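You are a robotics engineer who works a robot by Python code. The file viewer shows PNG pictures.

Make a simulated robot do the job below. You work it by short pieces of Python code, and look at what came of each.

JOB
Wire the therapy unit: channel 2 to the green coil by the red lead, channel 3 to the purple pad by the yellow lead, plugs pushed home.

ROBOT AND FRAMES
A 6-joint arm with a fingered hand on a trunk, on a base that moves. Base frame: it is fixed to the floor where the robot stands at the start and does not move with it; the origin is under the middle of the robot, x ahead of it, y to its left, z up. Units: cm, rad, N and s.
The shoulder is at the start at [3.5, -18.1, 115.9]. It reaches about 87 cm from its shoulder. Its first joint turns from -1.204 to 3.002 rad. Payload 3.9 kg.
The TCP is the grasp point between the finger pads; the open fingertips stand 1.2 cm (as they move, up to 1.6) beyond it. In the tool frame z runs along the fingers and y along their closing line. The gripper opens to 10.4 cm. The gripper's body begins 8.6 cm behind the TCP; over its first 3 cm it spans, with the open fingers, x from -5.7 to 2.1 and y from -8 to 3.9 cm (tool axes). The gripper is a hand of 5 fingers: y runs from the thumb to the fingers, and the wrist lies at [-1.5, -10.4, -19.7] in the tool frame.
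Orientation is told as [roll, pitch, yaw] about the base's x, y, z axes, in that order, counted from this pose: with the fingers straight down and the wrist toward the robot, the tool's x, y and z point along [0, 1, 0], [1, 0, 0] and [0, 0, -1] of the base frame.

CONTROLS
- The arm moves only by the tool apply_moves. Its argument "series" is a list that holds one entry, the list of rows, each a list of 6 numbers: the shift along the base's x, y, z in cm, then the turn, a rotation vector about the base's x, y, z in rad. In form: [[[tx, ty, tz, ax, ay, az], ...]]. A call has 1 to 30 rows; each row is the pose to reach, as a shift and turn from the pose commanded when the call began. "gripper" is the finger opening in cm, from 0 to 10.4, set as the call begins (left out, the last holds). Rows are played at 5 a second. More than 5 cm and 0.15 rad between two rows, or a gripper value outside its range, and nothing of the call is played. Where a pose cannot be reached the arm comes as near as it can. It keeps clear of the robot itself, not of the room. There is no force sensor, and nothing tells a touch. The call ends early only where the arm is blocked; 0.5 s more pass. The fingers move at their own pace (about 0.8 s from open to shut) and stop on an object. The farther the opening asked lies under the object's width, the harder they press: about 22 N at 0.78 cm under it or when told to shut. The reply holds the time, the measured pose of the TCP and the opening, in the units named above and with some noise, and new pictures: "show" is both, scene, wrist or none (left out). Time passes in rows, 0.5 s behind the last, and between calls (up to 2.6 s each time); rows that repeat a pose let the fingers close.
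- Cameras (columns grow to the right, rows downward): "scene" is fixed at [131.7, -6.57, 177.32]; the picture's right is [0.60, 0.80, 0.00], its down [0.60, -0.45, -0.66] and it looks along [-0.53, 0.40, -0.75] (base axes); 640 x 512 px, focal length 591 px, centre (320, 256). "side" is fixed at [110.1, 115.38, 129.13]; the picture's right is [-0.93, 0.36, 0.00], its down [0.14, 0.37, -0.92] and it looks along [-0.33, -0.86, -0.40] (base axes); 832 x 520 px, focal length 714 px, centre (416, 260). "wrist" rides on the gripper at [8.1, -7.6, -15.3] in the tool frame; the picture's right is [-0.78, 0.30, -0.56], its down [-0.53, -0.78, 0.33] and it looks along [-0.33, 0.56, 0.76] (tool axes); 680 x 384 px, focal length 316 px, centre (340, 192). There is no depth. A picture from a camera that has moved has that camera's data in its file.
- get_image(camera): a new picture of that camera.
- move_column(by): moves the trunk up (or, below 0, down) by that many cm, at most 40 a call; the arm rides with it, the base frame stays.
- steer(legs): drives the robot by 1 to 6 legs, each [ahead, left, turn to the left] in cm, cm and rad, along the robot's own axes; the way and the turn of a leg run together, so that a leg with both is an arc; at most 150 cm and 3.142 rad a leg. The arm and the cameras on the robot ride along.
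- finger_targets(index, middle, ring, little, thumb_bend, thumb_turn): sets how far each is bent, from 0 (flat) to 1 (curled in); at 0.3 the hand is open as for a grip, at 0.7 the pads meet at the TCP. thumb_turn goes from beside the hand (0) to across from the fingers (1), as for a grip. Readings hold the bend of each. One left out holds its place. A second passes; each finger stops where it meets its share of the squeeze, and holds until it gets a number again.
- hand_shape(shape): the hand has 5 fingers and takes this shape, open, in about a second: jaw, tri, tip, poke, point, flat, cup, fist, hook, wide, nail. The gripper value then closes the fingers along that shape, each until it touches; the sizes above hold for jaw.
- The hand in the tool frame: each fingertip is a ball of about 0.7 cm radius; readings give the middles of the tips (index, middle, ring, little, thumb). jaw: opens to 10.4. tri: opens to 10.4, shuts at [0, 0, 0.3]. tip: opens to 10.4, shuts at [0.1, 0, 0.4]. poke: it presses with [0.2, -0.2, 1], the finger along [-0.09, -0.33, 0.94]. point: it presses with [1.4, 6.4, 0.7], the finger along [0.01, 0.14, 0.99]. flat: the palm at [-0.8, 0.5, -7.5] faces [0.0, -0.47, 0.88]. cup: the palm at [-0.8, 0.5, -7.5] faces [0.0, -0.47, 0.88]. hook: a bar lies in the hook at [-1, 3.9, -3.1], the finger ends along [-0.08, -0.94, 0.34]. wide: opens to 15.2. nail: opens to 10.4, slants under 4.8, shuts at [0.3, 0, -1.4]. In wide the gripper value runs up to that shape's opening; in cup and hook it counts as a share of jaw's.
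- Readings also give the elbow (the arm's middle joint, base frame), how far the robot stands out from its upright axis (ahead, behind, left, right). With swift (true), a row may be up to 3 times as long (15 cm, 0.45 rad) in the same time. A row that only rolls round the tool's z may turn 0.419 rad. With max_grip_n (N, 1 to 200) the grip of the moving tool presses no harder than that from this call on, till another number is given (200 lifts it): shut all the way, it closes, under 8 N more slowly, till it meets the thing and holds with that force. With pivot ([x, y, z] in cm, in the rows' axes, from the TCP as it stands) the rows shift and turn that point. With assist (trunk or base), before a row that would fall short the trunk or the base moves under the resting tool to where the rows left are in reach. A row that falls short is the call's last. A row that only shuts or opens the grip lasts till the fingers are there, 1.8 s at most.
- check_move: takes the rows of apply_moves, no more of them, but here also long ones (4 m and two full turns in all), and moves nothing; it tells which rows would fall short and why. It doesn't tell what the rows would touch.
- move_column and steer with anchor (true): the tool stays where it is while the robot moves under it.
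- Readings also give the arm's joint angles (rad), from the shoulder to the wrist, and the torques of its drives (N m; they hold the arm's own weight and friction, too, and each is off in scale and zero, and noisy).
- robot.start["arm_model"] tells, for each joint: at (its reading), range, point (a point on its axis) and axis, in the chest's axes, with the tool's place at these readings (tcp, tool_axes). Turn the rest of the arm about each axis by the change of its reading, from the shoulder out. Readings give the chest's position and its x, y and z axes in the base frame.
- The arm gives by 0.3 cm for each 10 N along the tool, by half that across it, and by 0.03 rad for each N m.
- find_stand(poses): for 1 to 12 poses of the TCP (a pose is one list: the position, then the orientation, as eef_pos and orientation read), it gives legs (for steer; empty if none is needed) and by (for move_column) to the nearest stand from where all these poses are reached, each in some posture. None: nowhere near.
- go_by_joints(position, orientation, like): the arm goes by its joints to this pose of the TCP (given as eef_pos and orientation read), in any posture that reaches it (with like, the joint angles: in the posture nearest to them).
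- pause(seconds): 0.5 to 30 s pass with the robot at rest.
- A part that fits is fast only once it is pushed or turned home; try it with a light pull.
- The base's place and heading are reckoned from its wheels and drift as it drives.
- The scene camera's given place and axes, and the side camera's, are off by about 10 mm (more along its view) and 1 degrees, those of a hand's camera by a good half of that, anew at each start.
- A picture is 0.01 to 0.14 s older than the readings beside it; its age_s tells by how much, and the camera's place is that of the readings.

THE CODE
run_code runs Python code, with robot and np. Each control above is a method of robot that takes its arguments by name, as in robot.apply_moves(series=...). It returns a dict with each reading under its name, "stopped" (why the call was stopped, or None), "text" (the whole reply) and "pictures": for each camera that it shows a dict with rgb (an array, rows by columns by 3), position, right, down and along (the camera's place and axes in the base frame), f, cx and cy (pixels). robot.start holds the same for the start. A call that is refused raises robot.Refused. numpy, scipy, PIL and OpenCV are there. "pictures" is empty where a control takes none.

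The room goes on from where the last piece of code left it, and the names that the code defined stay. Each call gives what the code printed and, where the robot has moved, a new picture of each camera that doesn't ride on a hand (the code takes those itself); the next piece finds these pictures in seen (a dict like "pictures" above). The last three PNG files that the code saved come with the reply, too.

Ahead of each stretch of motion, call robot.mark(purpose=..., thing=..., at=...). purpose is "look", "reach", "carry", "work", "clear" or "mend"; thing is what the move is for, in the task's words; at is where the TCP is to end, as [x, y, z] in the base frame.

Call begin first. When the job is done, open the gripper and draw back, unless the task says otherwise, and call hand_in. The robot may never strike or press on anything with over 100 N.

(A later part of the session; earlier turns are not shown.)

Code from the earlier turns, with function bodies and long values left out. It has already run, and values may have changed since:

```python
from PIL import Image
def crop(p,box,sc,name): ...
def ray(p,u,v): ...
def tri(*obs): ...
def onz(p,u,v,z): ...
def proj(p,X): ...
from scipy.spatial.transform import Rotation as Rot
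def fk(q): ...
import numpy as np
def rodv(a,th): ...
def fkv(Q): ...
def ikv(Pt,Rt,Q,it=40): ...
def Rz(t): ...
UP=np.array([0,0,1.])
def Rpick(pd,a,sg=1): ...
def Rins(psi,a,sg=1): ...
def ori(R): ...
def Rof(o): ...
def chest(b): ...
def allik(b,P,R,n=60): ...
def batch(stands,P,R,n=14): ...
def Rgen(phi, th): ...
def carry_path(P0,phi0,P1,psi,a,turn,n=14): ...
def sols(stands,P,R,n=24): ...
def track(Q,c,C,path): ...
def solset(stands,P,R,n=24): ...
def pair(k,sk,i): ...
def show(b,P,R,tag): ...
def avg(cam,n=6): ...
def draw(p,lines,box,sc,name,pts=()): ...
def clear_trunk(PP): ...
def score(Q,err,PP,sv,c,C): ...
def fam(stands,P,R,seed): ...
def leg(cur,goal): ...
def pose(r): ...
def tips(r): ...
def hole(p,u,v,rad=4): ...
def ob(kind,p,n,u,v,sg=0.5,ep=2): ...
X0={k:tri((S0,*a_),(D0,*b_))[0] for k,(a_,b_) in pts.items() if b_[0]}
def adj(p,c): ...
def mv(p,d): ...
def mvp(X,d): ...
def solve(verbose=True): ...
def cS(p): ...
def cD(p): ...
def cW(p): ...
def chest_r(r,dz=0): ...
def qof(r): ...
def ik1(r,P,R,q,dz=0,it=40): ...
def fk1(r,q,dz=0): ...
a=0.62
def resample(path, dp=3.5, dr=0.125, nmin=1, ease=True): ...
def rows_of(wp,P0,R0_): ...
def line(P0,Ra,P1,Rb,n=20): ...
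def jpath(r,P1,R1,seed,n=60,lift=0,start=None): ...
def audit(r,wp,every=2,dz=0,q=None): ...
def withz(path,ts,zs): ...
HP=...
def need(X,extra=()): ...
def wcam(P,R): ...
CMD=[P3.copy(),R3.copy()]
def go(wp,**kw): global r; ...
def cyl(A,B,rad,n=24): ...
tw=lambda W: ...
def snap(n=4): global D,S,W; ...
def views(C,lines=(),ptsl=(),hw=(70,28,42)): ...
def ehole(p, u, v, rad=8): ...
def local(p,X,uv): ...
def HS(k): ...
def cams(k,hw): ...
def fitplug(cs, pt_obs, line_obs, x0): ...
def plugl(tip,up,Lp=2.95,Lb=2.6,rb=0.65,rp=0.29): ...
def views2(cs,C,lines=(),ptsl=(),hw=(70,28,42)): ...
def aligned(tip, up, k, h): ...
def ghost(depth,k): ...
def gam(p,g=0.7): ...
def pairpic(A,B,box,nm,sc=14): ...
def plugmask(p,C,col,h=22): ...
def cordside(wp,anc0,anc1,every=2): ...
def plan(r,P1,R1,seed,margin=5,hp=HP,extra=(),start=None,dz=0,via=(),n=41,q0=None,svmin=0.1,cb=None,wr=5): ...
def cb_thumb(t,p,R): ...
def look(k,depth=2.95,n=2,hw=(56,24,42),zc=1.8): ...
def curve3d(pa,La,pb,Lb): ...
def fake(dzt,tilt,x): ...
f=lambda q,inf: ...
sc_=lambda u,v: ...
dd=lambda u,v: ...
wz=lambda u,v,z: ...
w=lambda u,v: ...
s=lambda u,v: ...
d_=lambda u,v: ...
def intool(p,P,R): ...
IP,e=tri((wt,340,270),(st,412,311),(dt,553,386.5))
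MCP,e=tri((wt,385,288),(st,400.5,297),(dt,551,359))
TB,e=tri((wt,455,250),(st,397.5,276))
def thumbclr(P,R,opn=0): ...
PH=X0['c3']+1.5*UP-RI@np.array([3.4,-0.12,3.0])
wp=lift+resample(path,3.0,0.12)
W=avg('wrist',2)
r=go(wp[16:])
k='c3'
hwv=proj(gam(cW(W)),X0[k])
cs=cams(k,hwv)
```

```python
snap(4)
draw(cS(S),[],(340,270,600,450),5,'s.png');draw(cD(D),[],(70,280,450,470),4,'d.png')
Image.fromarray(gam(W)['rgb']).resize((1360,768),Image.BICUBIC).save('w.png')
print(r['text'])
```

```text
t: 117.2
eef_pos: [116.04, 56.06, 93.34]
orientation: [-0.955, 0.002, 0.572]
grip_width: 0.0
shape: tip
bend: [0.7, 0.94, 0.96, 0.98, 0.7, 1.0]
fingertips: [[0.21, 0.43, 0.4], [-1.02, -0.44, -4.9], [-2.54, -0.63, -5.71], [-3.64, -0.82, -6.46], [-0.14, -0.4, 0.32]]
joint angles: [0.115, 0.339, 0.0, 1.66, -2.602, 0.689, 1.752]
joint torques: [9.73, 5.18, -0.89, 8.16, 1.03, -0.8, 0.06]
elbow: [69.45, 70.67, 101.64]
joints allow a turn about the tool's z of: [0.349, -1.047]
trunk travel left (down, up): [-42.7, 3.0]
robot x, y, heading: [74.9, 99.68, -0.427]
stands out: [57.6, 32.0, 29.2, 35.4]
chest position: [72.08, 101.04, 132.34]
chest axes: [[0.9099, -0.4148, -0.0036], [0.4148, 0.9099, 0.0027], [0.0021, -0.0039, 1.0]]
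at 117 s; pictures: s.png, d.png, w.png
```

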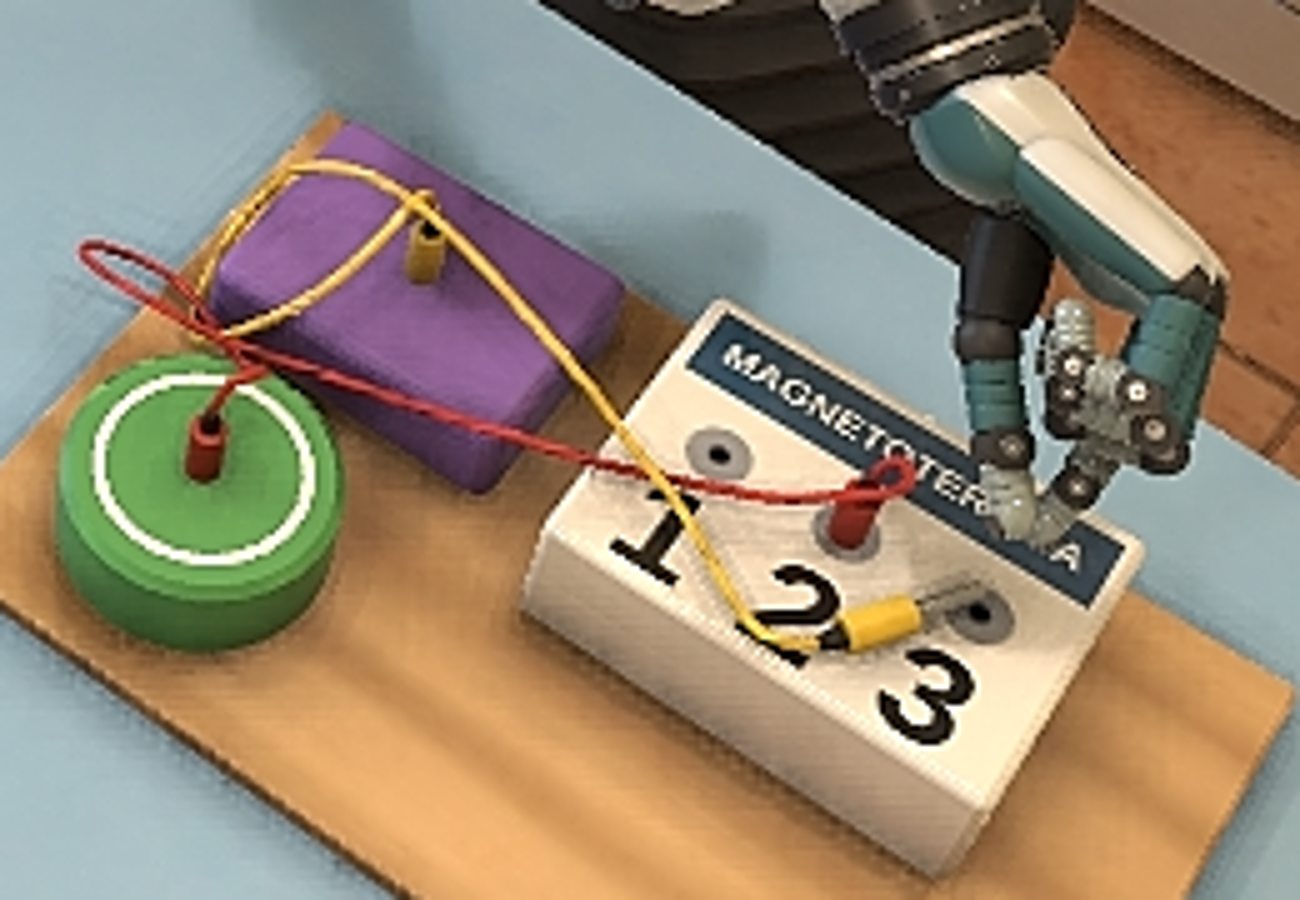

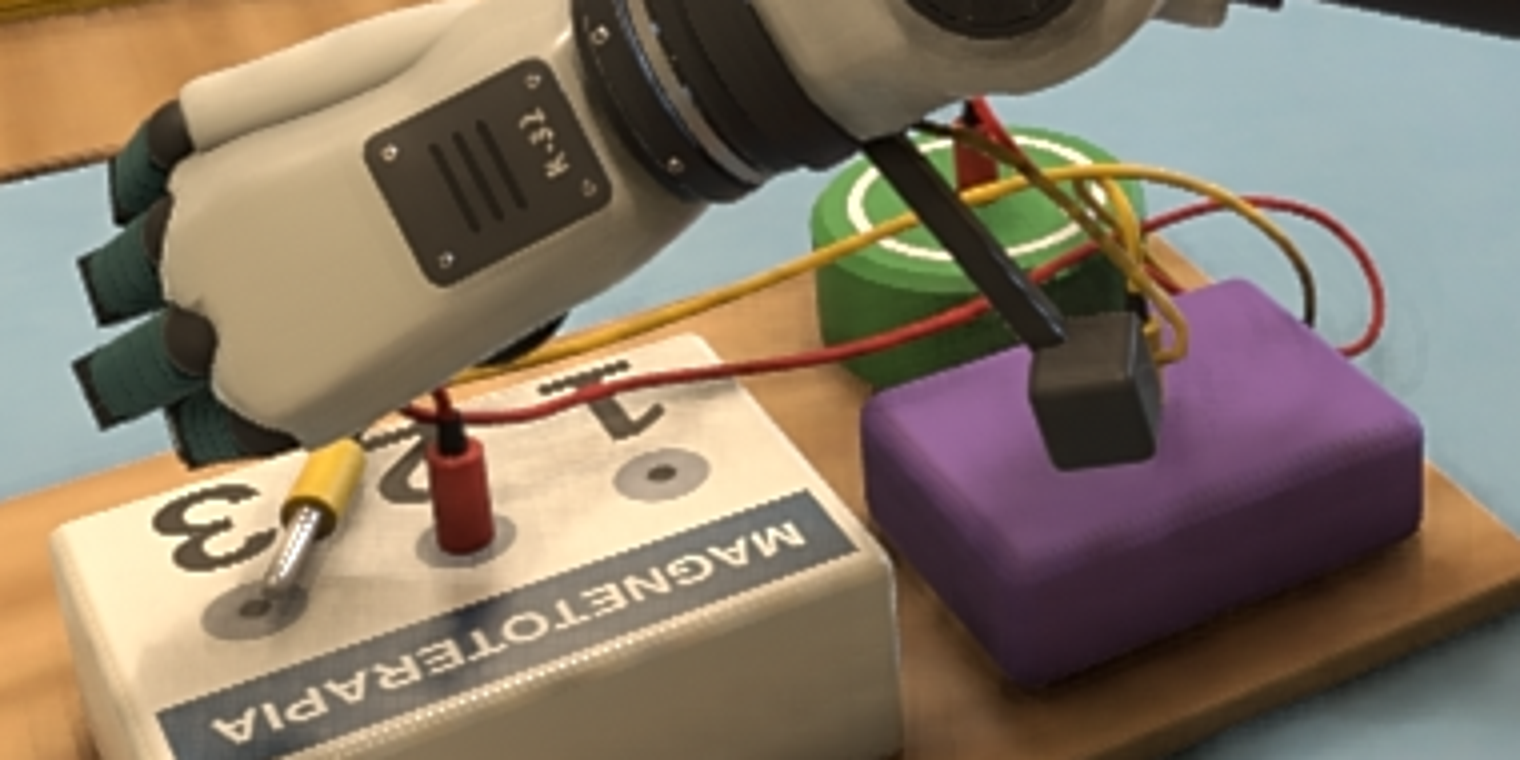

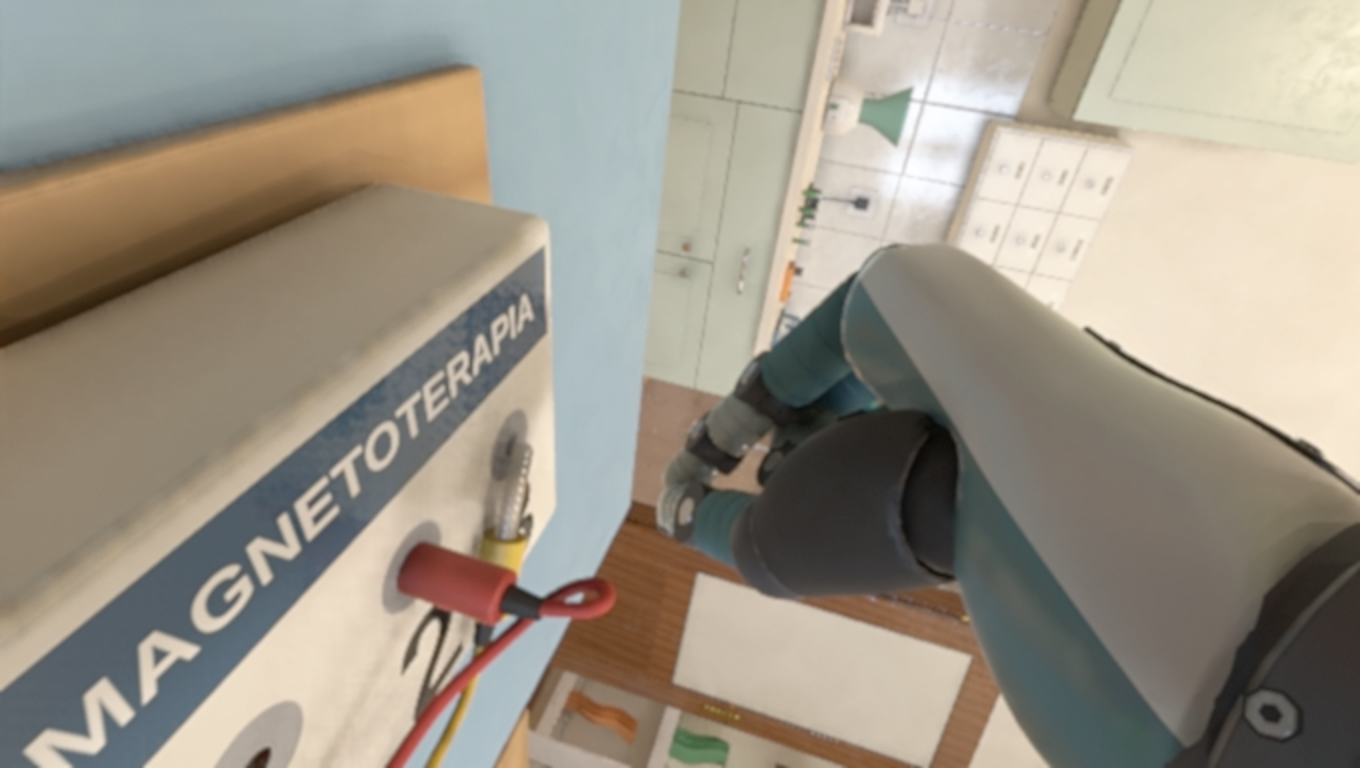

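```python
cs=cams('c3',(231+143/6,168+330/6))
views2(cs,np.array([114.3,53,87.9]),[],[X0['c3']],(70,28,42))
```

```text
w.png origin (175, 210) scale 6
s.png origin (489, 362) scale 15
d.png origin (112, 363) scale 10
at 117 s; pictures: w.png, s.png, d.png
```

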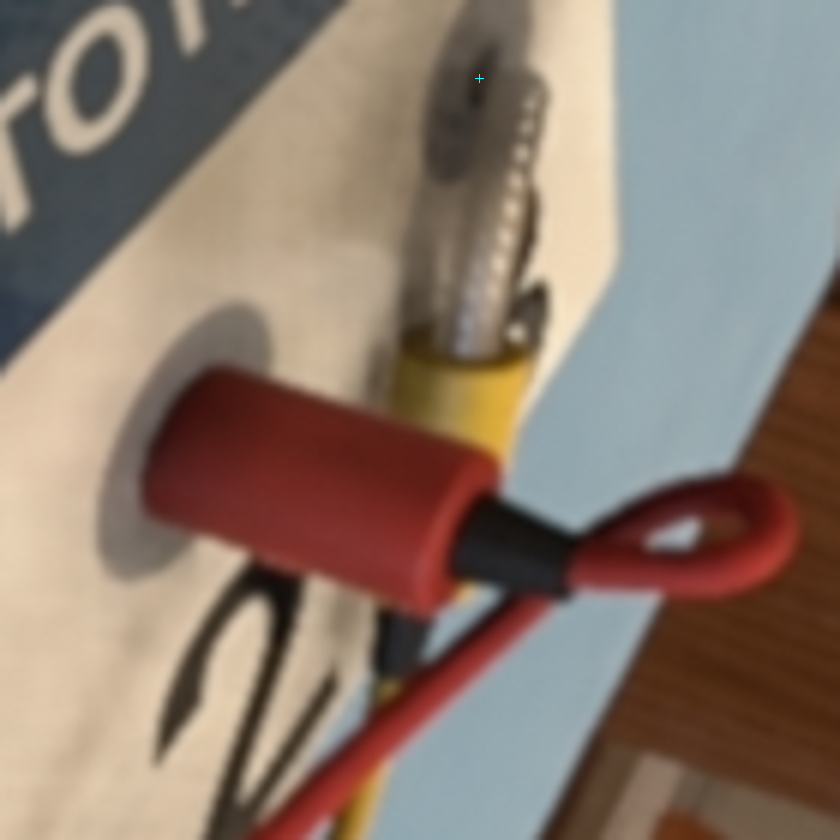

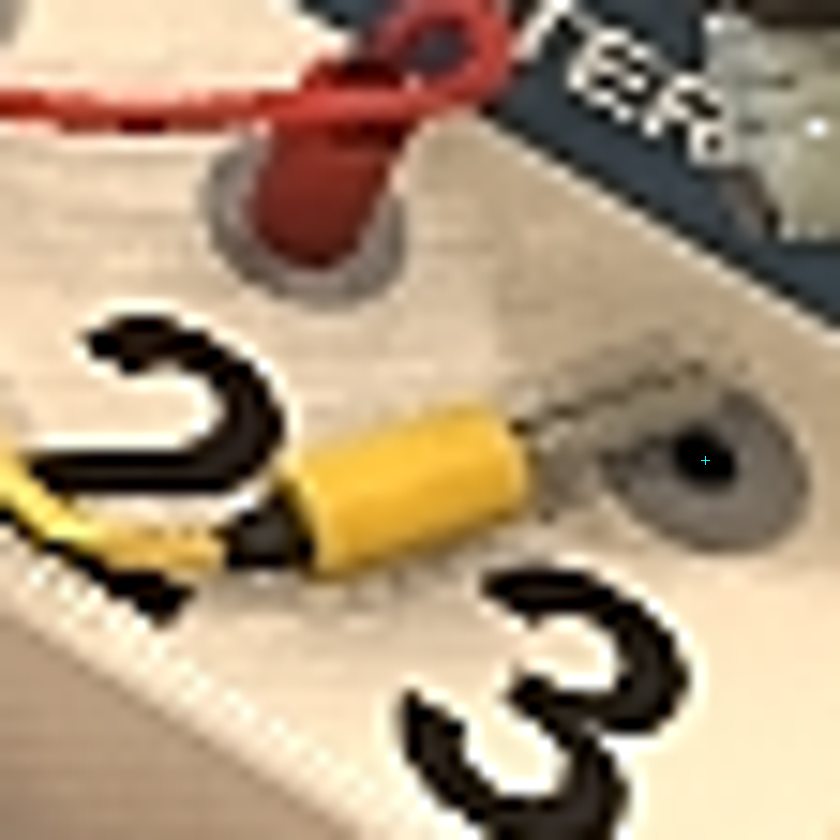

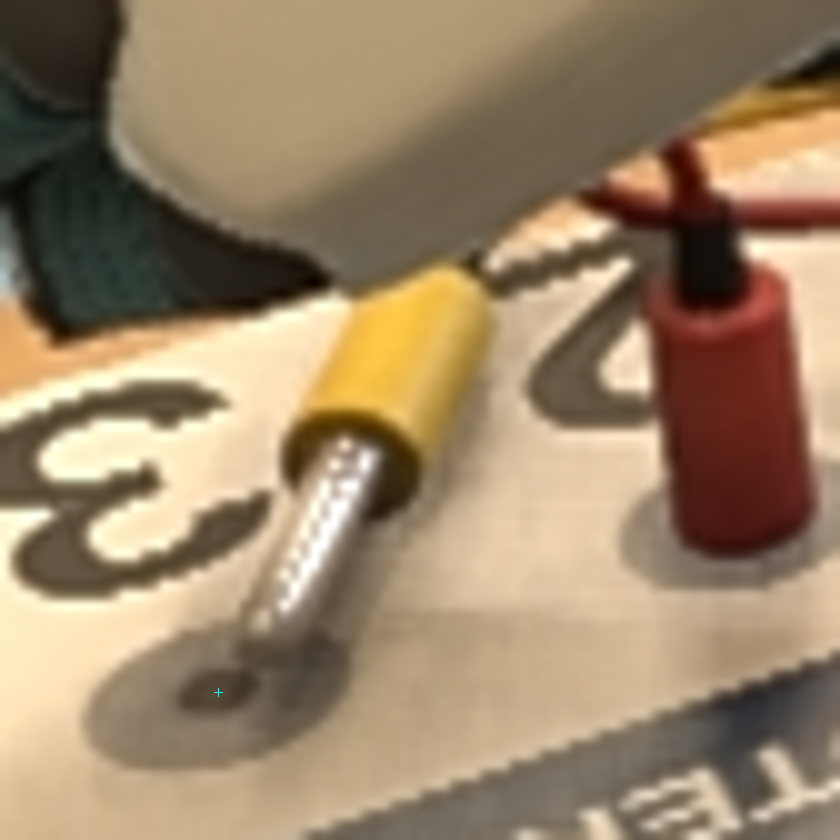

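```python
w=lambda u,v:(175+u/6,210+v/6);s=lambda u,v:(489+u/15,362+v/15);d_=lambda u,v:(112+u/10,363+v/10)
Ff,e=tri((cs[0],*w(468,345)),(cs[1],*s(497,457)),(cs[2],*d_(350,467)));print('front',Ff,e)
Tt,e=tri((cs[0],*w(517,97)),(cs[1],*s(695,392)),(cs[2],*d_(273,630)));print('ball',Tt,e)
Rr,e=tri((cs[1],*s(305,520)),(cs[2],*d_(427,316)));print('rear',Rr,e)
dv=(Tt-Rr);print(np.linalg.norm(dv));dv[2]=0;dv/=np.linalg.norm(dv);phi=np.arctan2(dv[1],dv[0]);print(phi)
G=Ff-1.35*dv;G[2]=87.86
lf=np.array([-dv[1],dv[0],0]);print('c2 along,left',(X0['c2']-G)@dv,(X0['c2']-G)@lf)
views2(cs,np.array([114.3,53,87.9]),plugl(Ff+2.95*dv,-dv),[G],(70,28,42))
for dphi in(-0.15,0,0.15):
  for aa in (0.62,):
    RP=Rgen(phi+dphi,aa);PP=G-RP@[0.05,-0.05,0.35];print(dphi,PP,[thumbclr(PP,RP,o).round(2) for o in(0,0.45,0.8)])
    for sd in([-0.58,0.95,1.17,-0.99,1.21,1.73],[0.12,0.33,1.63,-2.59,0.68,1.73],[0.3,0.8,1.0,-1.5,1.2,1.5]): print('   ',ik1(r,PP,RP,sd))
```

```text
front [115.02  53.46  87.93] [0.03, 0.02, 0.02]
ball [115.81  55.95  87.89] [0.04, 0.04, 0.05]
rear [114.21  51.08  87.95] [0.01, 0.01]
5.121171439483571
1.2527276702440138
c2 along,left 1.3356571003994508 3.704014600014949
w.png origin (175, 210) scale 6
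s.png origin (489, 362) scale 15
d.png origin (112, 363) scale 10
-0.15 [114.53  51.94  88.12] [array([0.86, 1.2 ]), array([0.59, 0.92]), array([0.39, 0.72])]
    (array([ 0.42,  0.49,  0.91, -1.87,  0.96,  2.76]), {'err': np.float64(0.0), 'lim': np.float64(0.24), 'sv': np.float64(0.27), 'trunk': np.float64(7.8), 'elb': array([ 74.97,  63.11, 106.85])})
    (array([ 0.42,  0.49,  0.91, -1.87,  0.96,  2.76]), {'err': np.float64(0.0), 'lim': np.float64(0.24), 'sv': np.float64(0.27), 'trunk': np.float64(7.8), 'elb': array([ 74.97,  63.11, 106.85])})
    (array([ 0.42,  0.49,  0.91, -1.87,  0.96,  2.76]), {'err': np.float64(0.0), 'lim': np.float64(0.24), 'sv': np.float64(0.27), 'trunk': np.float64(7.8), 'elb': array([ 74.97,  63.11, 106.85])})
0 [114.57  51.93  88.12] [array([1.13, 1.46]), array([0.9 , 1.24]), array([0.73, 1.08])]
    (array([ 0.52,  0.48,  0.75, -1.83,  1.08,  2.55]), {'err': np.float64(0.0), 'lim': np.float64(0.45), 'sv': np.float64(0.24), 'trunk': np.float64(8.0), 'elb': array([ 77.52,  62.34, 108.32])})
    (array([ 0.52,  0.48,  0.75, -1.83,  1.08,  2.55]), {'err': np.float64(0.0), 'lim': np.float64(0.45), 'sv': np.float64(0.24), 'trunk': np.float64(8.0), 'elb': array([ 77.52,  62.34, 108.32])})
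    (array([ 0.52,  0.48,  0.75, -1.83,  1.08,  2.55]), {'err': np.float64(0.0), 'lim': np.float64(0.45), 'sv': np.float64(0.24), 'trunk': np.float64(8.0), 'elb': array([ 77.52,  62.34, 108.32])})
0.15 [114.6   51.93  88.12] [array([1.41, 1.75]), array([1.22, 1.57]), array([1.04, 1.39])]
    (array([ 0.65,  0.46,  0.53, -1.84,  1.19,  2.35]), {'err': np.float64(0.0), 'lim': np.float64(0.5), 'sv': np.float64(0.18), 'trunk': np.float64(8.7), 'elb': array([ 80.59,  61.42, 110.62])})
    (array([ 0.65,  0.46,  0.53, -1.84,  1.19,  2.35]), {'err': np.float64(0.0), 'lim': np.float64(0.5), 'sv': np.float64(0.18), 'trunk': np.float64(8.7), 'elb': array([ 80.59,  61.42, 110.62])})
    (array([ 0.65,  0.46,  0.53, -1.84,  1.19,  2.35]), {'err': np.float64(0.0), 'lim': np.float64(0.5), 'sv': np.float64(0.18), 'trunk': np.float64(8.7), 'elb': array([ 80.59,  61.42, 110.62])})
at 117 s; pictures: w.png, s.png, d.png
```

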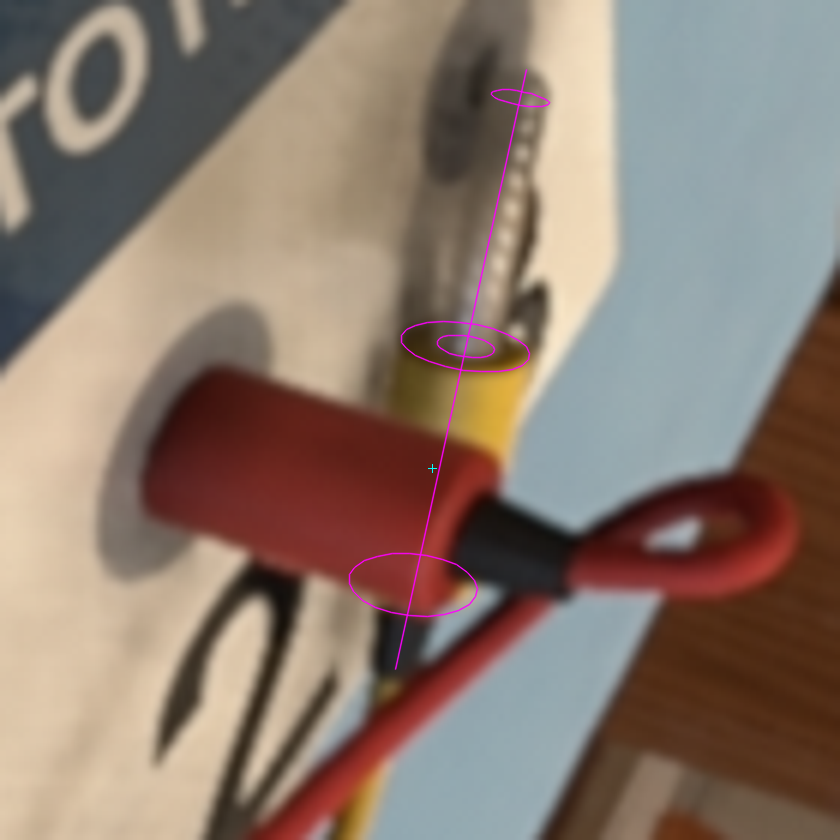

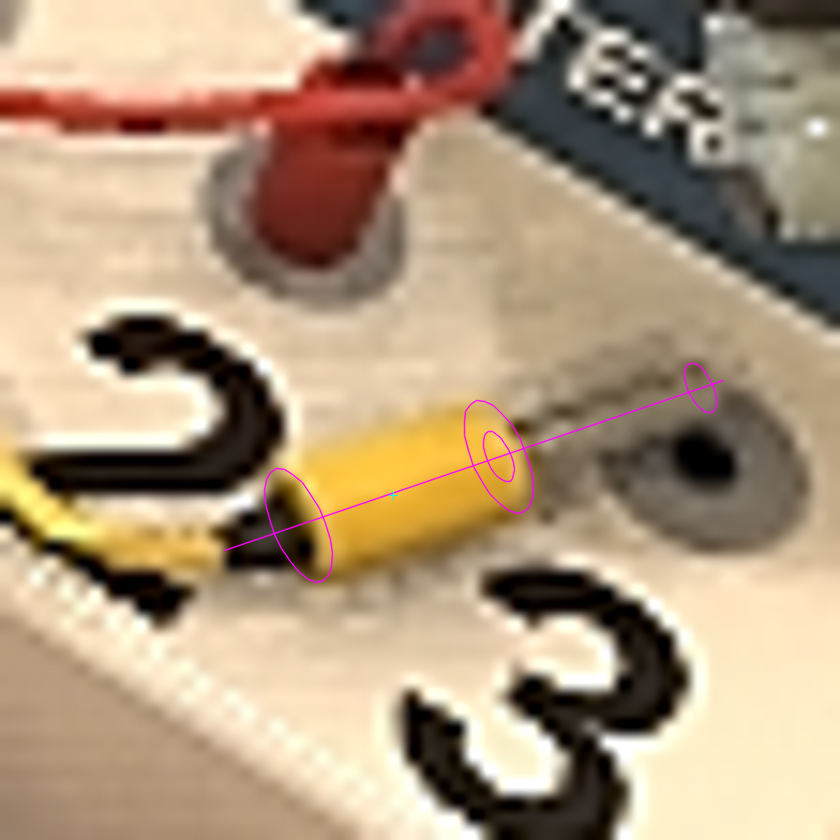

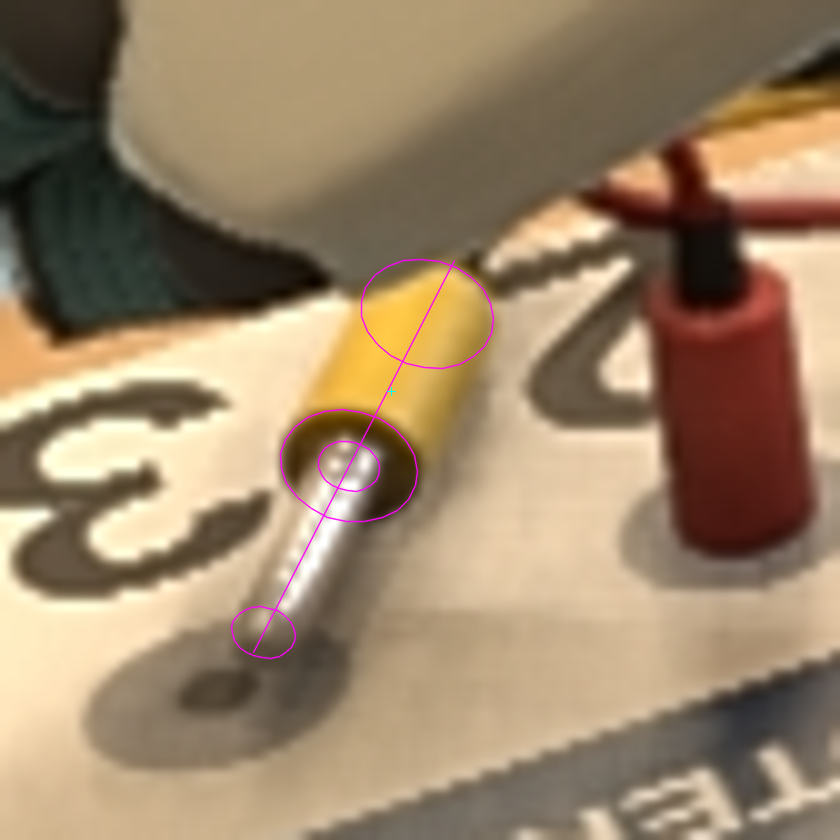

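```python
HSph=[([0,-1.2,0.3],.8),([0.4,-1.6,-0.8],.85),(IP,.95),((IP+MCP)/2,1.1),(MCP,1.3),((MCP+TB)/2,1.6),(TB,1.8),
 ([0.15,1.1,0.35],.7),([0.3,2.2,-1],.8),([0.5,3.5,-3],1),([0.8,2.5,-7.5],1.2),([-1.1,2.5,-2.7],1.1),([-2.8,2.5,-3.2],1.1),([-4.3,2.3,-4.2],1.1),([-1.1,-.3,-3],.9),([-2.7,-.4,-3.7],.9),([-4,-.4,-4.7],.9),([8.1,-7.6,-15.3],2.6)]
HX=np.array([x for x,_ in HSph],float);HR=np.array([x for _,x in HSph])
def opened(o):
    X=HX.copy();f_=np.clip(1+X[:11,2]/9,0,1)*o;X[:7,1]-=f_[:7];X[7:11,1]+=f_[7:];return X
PlugX=np.array([[3.2,-.1,2.85],[2.2,-.1,2.15],[1,-.1,1.3],[-1,-.1,-.1]]);PlugR=np.array([.3,.3,.65,.65])
OB=np.array([[111.49,54.6,87.9,.65],[111.49,54.6,88.7,.65],[111.49,54.6,89.3,.7],[111.5,54.6,90.3,.4],[111.7,54.9,91.5,.9],[110.6,53.7,90.3,.25],[109.3,53,89.3,.25],[93.64,51.8,88,.8],[93.8,50.3,91.5,1.5]])
def dist(p,R,X,Rd):
    Y=p[:,None]+np.einsum('nij,kj->nki',R,X)
    d=np.linalg.norm(Y[:,:,None]-OB[None,None,:,:3],axis=-1)-Rd[None,:,None]-OB[:,3]
    top=Y[...,2]-Rd-87.22
    return d.min(2),top
def mkcb(X,Rd,m=1.5,ms=(0.7,0.7)):
    def cb(t,p,R):
        d,top=dist(p,R,X,Rd);mg=np.minimum(m,np.minimum(ms[0]+t*8,ms[1]+(1-t)*8))[:,None]
        return np.maximum(mg-d,0).ravel()*5
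    return cb
def report(wp,X,Rd):
    d,top=dist(np.array([p for p,_ in wp]),np.array([R for _,R in wp]),X,Rd);print('to c2',d.min(1).round(1));print('over top',top.min(1).round(1))
RP=Rgen(phi,a);PP=G-RP@[0.05,-0.05,0.35];PP[2]=88.0
PHv=PP+3.0*UP
Xo=opened(0.55)
path=plan(r,PHv,RP,[0.52,0.48,0.75,-1.83,1.08,2.55],margin=2.5,hp=HP,start=tuple(CMD),cb=mkcb(Xo,HR))
wp=resample(path,3.0,0.13)
audit(r,wp);report(wp+[(PP+UP*z,RP) for z in(2,1,0)],Xo,HR)
print(len(wp),robot.check_move(series=[rows_of(wp,*CMD)])['text'][-300:])
```

```text
goal [ 0.51  0.5   0.86 -1.85  1.12  2.66] {'err': 0.0, 'lim': 0.35, 'sv': 0.27, 'trunk': 8.5, 'elb': [76.67, 61.81, 108.47]}
min clearance [5.39 7.06 7.3  6.95 7.18 6.61 5.8  5.99 5.62 4.1  2.9 ]
0 [115.4   56.81  93.9 ] q [ 0.12  0.35  1.71 -2.62  0.78  1.8 ] dq 0.09 err 0.00 sv 0.32 trunk 4.4 elbz 102 camz 97
2 [113.63  57.88  95.49] q [ 0.05  0.38  1.84 -2.71  0.77  2.02] dq 0.13 err 0.00 sv 0.33 trunk 4.9 elbz 102 camz 98
4 [113.99  57.76  95.66] q [-0.04  0.36  1.8  -2.72  0.42  2.12] dq 0.18 err 0.00 sv 0.19 trunk 4.6 elbz 101 camz 95
6 [112.97  57.56  96.08] q [-0.11  0.34  1.73 -2.7   0.05  2.18] dq 0.19 err 0.00 sv 0.02 trunk 4.1 elbz 101 camz 92
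8 [110.41  57.58  96.72] q [-0.19  0.33  1.67 -2.71 -0.3   2.29] dq 0.18 err 0.00 sv 0.23 trunk 3.8 elbz 101 camz 90
10 [112.33  57.49  96.41] q [-0.14  0.35  1.69 -2.71 -0.13  2.47] dq 0.19 err 0.00 sv 0.13 trunk 4.3 elbz 101 camz 93
12 [114.61  56.9   95.59] q [-0.03  0.39  1.73 -2.7   0.26  2.57] dq 0.20 err 0.00 sv 0.10 trunk 5.2 elbz 102 camz 97
14 [115.23  56.19  95.07] q [ 0.09  0.42  1.73 -2.65  0.63  2.63] dq 0.18 err 0.00 sv 0.26 trunk 5.9 elbz 103 camz 101
16 [115.05  55.39  94.91] q [ 0.22  0.46  1.65 -2.55  0.92  2.69] dq 0.13 err 0.00 sv 0.34 trunk 6.7 elbz 104 camz 105
18 [115.49  54.36  94.52] q [ 0.34  0.48  1.46 -2.38  1.05  2.72] dq 0.10 err 0.00 sv 0.36 trunk 7.4 elbz 106 camz 108
20 [116.06  53.08  93.29] q [ 0.42  0.49  1.23 -2.18  1.05  2.71] dq 0.12 err 0.00 sv 0.34 trunk 7.8 elbz 107 camz 109
22 [115.44  52.18  91.66] q [ 0.48  0.5   0.99 -1.97  1.08  2.68] dq 0.12 err 0.00 sv 0.30 trunk 8.2 elbz 108 camz 109
24 [114.57  51.93  91.  ] q [ 0.51  0.5   0.86 -1.85  1.12  2.66] dq 0.05 err 0.00 sv 0.27 trunk 8.5 elbz 108 camz 108
to c2 [1.6 2.3 2.5 2.5 2.4 2.3 2.3 2.5 3.2 3.2 2.4 2.1 2.  1.9 1.8 1.6 1.5 1.5 1.5 1.6 1.6 1.5 1.1 0.9 0.9 0.9 0.9 0.9]
over top [ 5.6  6.8  7.2  6.8  5.2  3.8  2.5  1.4  0.5  1.2  3.   4.9  6.3  6.1  6.1  6.1  6.1  6.1  5.9  5.4  4.8  4.   3.3  2.9  2.7  1.7  0.7 -0.3]
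25  and 0.105 rad; another posture of the arm reaches the last pose; with assist the robot looks for a place from which the rows are in reach)
fingertips at the last pose, as now bent (base frame): [[115.1, 52.2, 90.8], [113.0, 48.6, 94.6], [112.2, 47.1, 94.2], [111.7, 45.9, 94.1], [114.2, 52.2, 90.7]]
at 117 s; pictures: scene, side
```

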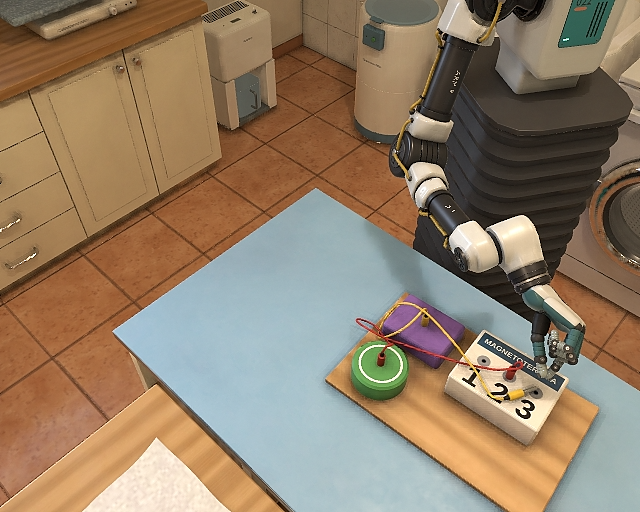

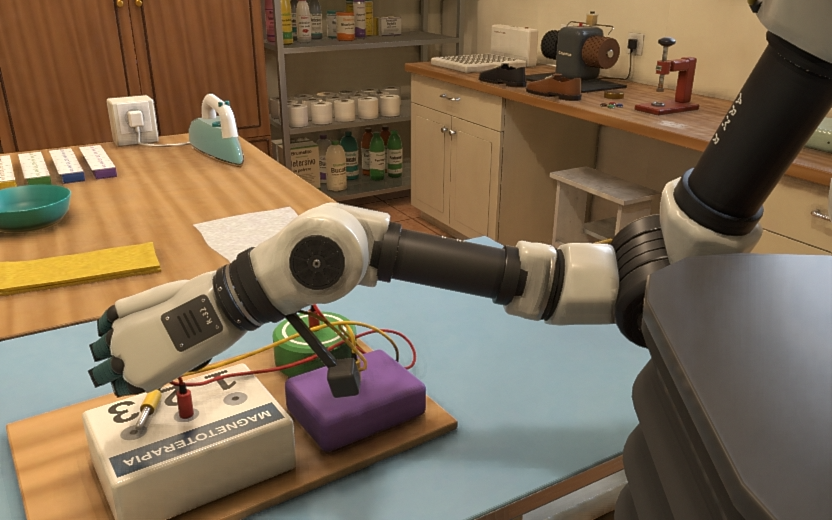

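```python
def arc(P0,Ra,P1,Rb,bump,n=41,skew=0.0):
    L=line(P0,Ra,P1,Rb,n);t=np.linspace(0,1,n)
    return [(P+np.array(bump)*np.sin(np.pi*tt**(1+skew)),R) for (P,R),tt in zip(L,t)]
print(Rot.from_matrix(RP@CMD[1].T).magnitude())
for bump in([0,0,2],[1.5,0,2],[2,0,1]):
    wp=resample(arc(CMD[0],CMD[1],PHv,RP,bump),3.0,0.13)
    print(bump);report(wp,Xo,HR)
wp=resample(arc(CMD[0],CMD[1],PHv,RP,[1.5,0,2]),3.0,0.13)
audit(r,wp)
print(len(wp),robot.check_move(series=[rows_of(wp,*CMD)])['text'][:400])
```

```text
1.7567188074734528
[0, 0, 2]
to c2 [1.3 1.4 1.4 1.5 1.6 1.6 1.5 1.3 1.2 1.  0.9 0.7 0.7 0.7 0.8 0.9]
over top [5.1 5.2 5.4 5.5 5.6 5.6 5.6 5.5 5.3 5.  4.7 4.3 3.8 3.3 2.9 2.7]
[1.5, 0, 2]
to c2 [1.3 1.6 1.9 2.1 2.3 2.5 2.5 2.4 2.3 2.1 1.7 1.4 1.1 0.9 0.8 0.9]
over top [5.1 5.2 5.4 5.5 5.6 5.6 5.6 5.5 5.3 5.  4.7 4.3 3.8 3.3 2.9 2.7]
[2, 0, 1]
to c2 [1.3 1.4 1.7 1.9 2.  2.2 2.2 2.2 2.1 1.9 1.6 1.3 1.1 0.9 0.8 0.9]
over top [5.  5.  4.9 4.9 4.8 4.7 4.6 4.5 4.3 4.1 3.9 3.6 3.3 3.1 2.8 2.7]
0 [116.27  56.09  93.34] q [ 0.13  0.35  1.64 -2.59  0.71  1.79] dq 0.04 err 0.00 sv 0.29 trunk 4.2 elbz 102 camz 96
2 [116.63  55.55  93.81] q [ 0.2   0.37  1.61 -2.55  0.83  1.99] dq 0.11 err 0.00 sv 0.32 trunk 4.8 elbz 103 camz 99
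4 [116.9   54.96  94.16] q [ 0.28  0.4   1.54 -2.48  0.93  2.18] dq 0.09 err 0.00 sv 0.34 trunk 5.6 elbz 104 camz 102
6 [116.95  54.37  94.22] q [ 0.35  0.43  1.44 -2.38  1.    2.33] dq 0.07 err 0.00 sv 0.35 trunk 6.4 elbz 105 camz 105
8 [116.73  53.77  93.91] q [ 0.4   0.46  1.33 -2.26  1.04  2.45] dq 0.06 err 0.00 sv 0.35 trunk 7.1 elbz 106 camz 107
10 [116.23  53.18  93.24] q [ 0.44  0.48  1.19 -2.13  1.07  2.54] dq 0.07 err 0.00 sv 0.34 trunk 7.7 elbz 107 camz 108
12 [115.51  52.58  92.26] q [ 0.47  0.5   1.04 -2.    1.09  2.61] dq 0.08 err 0.00 sv 0.32 trunk 8.2 elbz 108 camz 109
14 [114.74  52.05  91.24] q [ 0.5   0.5   0.89 -1.88  1.11  2.65] dq 0.07 err 0.00 sv 0.28 trunk 8.5 elbz 108 camz 108
15 [114.57  51.93  91.  ] q [ 0.51  0.5   0.86 -1.85  1.12  2.66] dq 0.04 err 0.00 sv 0.27 trunk 8.5 elbz 108 camz 108
16 every row is in reach
fingertips at the last pose, as now bent (base frame): [[115.1, 52.2, 90.8], [113.0, 48.6, 94.6], [112.2, 47.1, 94.2], [111.7, 45.9, 94.1], [114.2, 52.2, 90.7]]
at 117 s; pictures: scene, side
```

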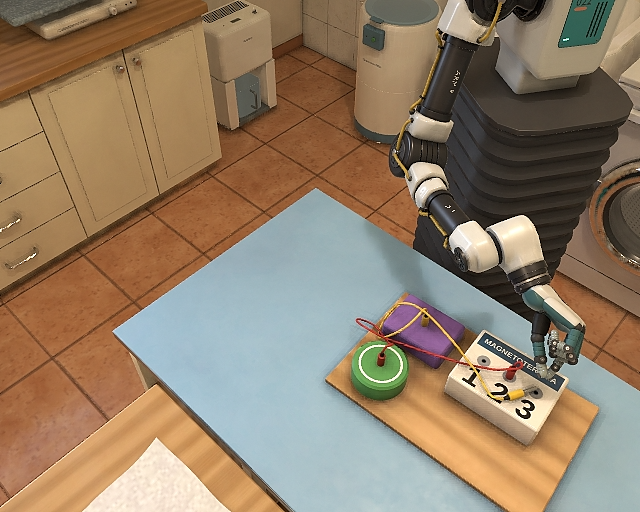

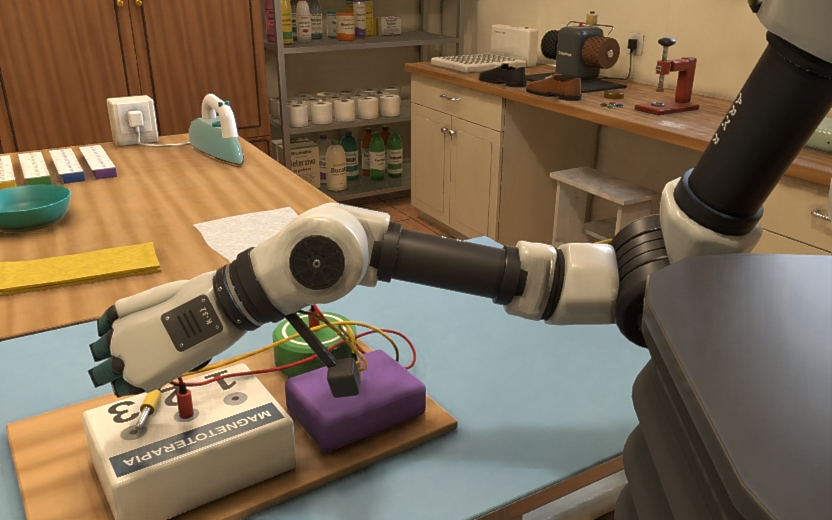

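```python
robot.mark(purpose='mend',thing='pick the slipped yellow plug up from the unit',at=list(map(float,PP)))
r=go(wp,gripper=2.2,max_grip_n=10)
print(r['fingertips'],r['bend'])
snap(4)
cs=(gam(cW(W)),)+cams('c3',(0,0))[1:]
views2(cs,G,plugl(Ff+2.95*dv,-dv),[G,X0['c3'],X0['c2']],(84,35,60))
```

```text
t 121.3 stopped None pos [114.57  52.04  90.83] off [ 0.    0.11 -0.17] rot off [-0.0, 0.003, 0.002] grip 2.0 q [ 0.49  0.5   0.88 -1.86  1.12  2.67] trunk [-42.7, 3.0]
[[0.0, 1.78, 0.45], [-0.91, -0.29, -4.74], [-2.54, -0.77, -5.47], [-3.65, -0.77, -6.19], [0.03, -1.85, 0.31]] [0.61, 0.93, 0.95, 0.96, 0.62, 1.0]
w.png origin (259, 180) scale 5
s.png origin (480, 359) scale 12
d.png origin (91, 342) scale 7
at 121 s; pictures: scene, side, w.png, s.png, d.png
```

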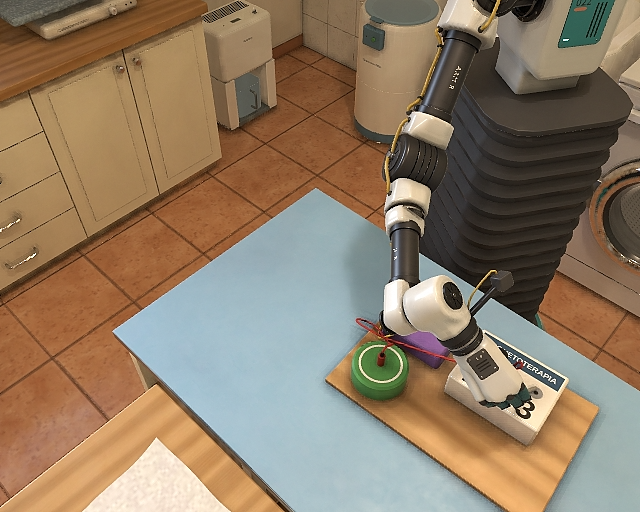

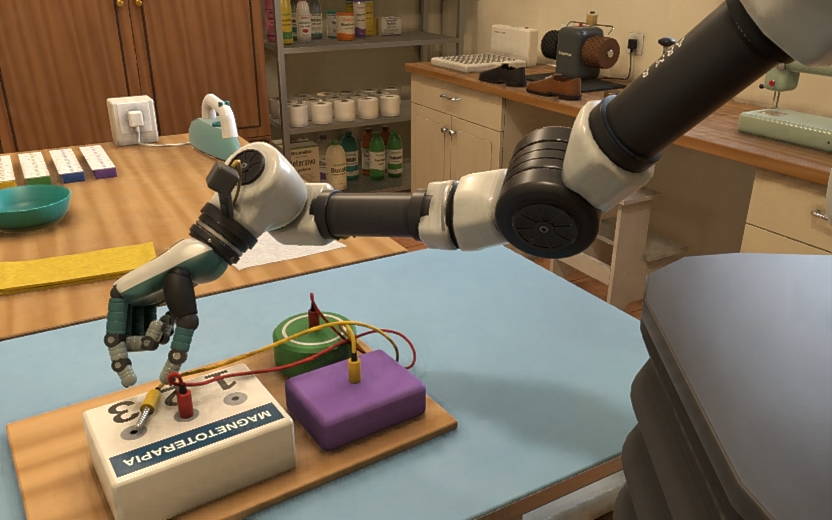

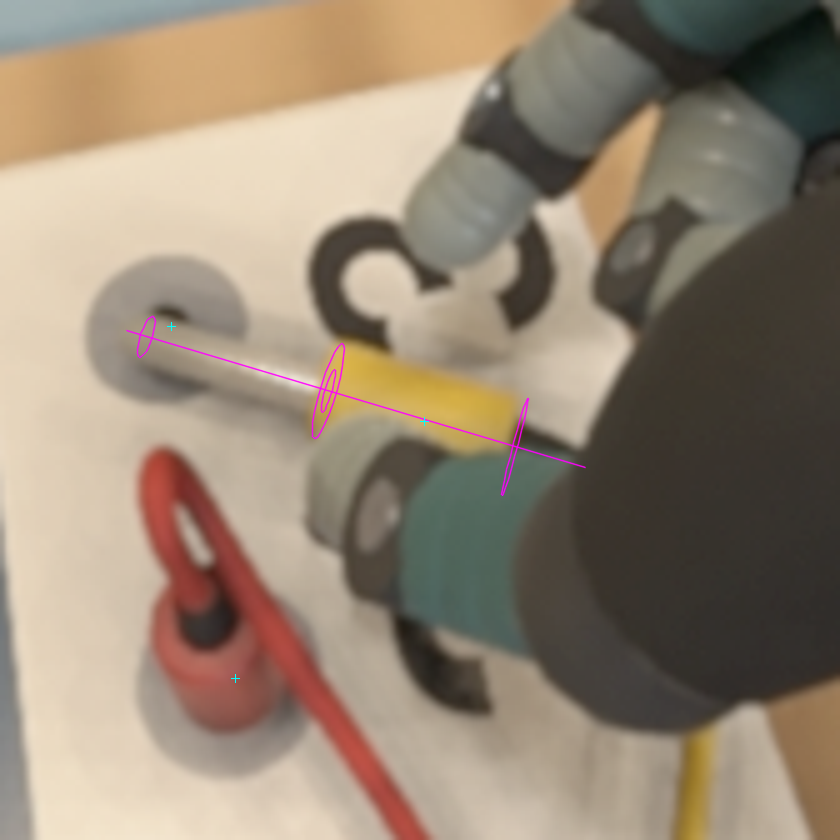

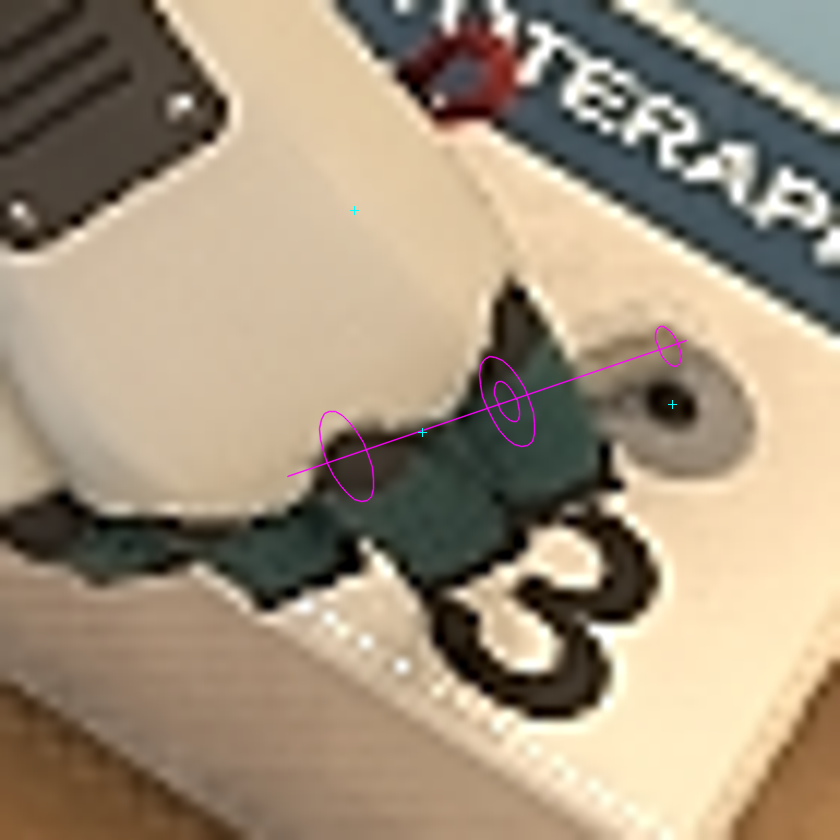

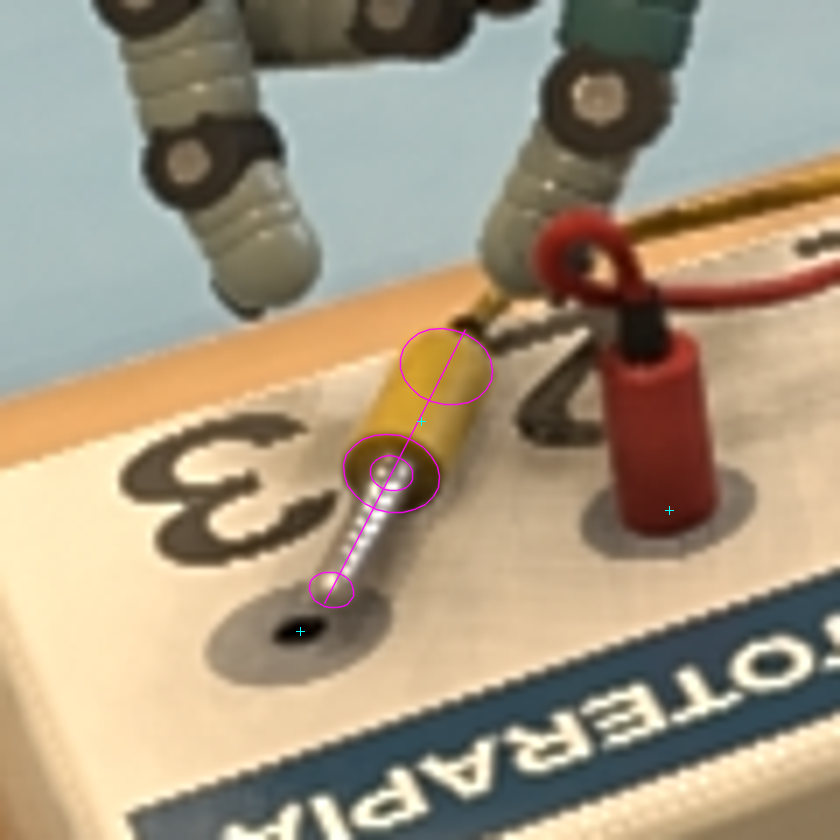

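```python
PP2=PP+np.array([0,-0.06,0]);PP2[2]=88.28
r=go([(PP2+UP*z,RP) for z in (1.8,0.9,0.3,0.0)])
print(r['fingertips'],r['bend'],r['joint torques'])
snap(4)
cs=(gam(cW(W)),)+cams('c3',(0,0))[1:]
views2(cs,G,[],[G],(70,35,35));print(tw(W)[0])
```

```text
t 122.6 stopped None pos [114.65  51.8   88.4 ] off [ 0.08 -0.07  0.12] rot off [-0.003, -0.002, 0.004] grip 2.02 q [ 0.51  0.48  0.78 -1.84  1.08  2.58] trunk [-42.7, 3.0]
[[0.0, 1.78, 0.45], [-0.91, -0.29, -4.74], [-2.54, -0.77, -5.47], [-3.65, -0.77, -6.19], [0.12, -1.94, 0.3]] [0.61, 0.93, 0.95, 0.96, 0.62, 1.0] [11.79, 7.12, -0.89, 6.11, 0.62, -0.01, -0.06]
w.png origin (271, 179) scale 6
s.png origin (480, 359) scale 12
d.png origin (116, 367) scale 12
[114.55  51.85  88.24]
at 123 s; pictures: scene, side, w.png, s.png, d.png
```

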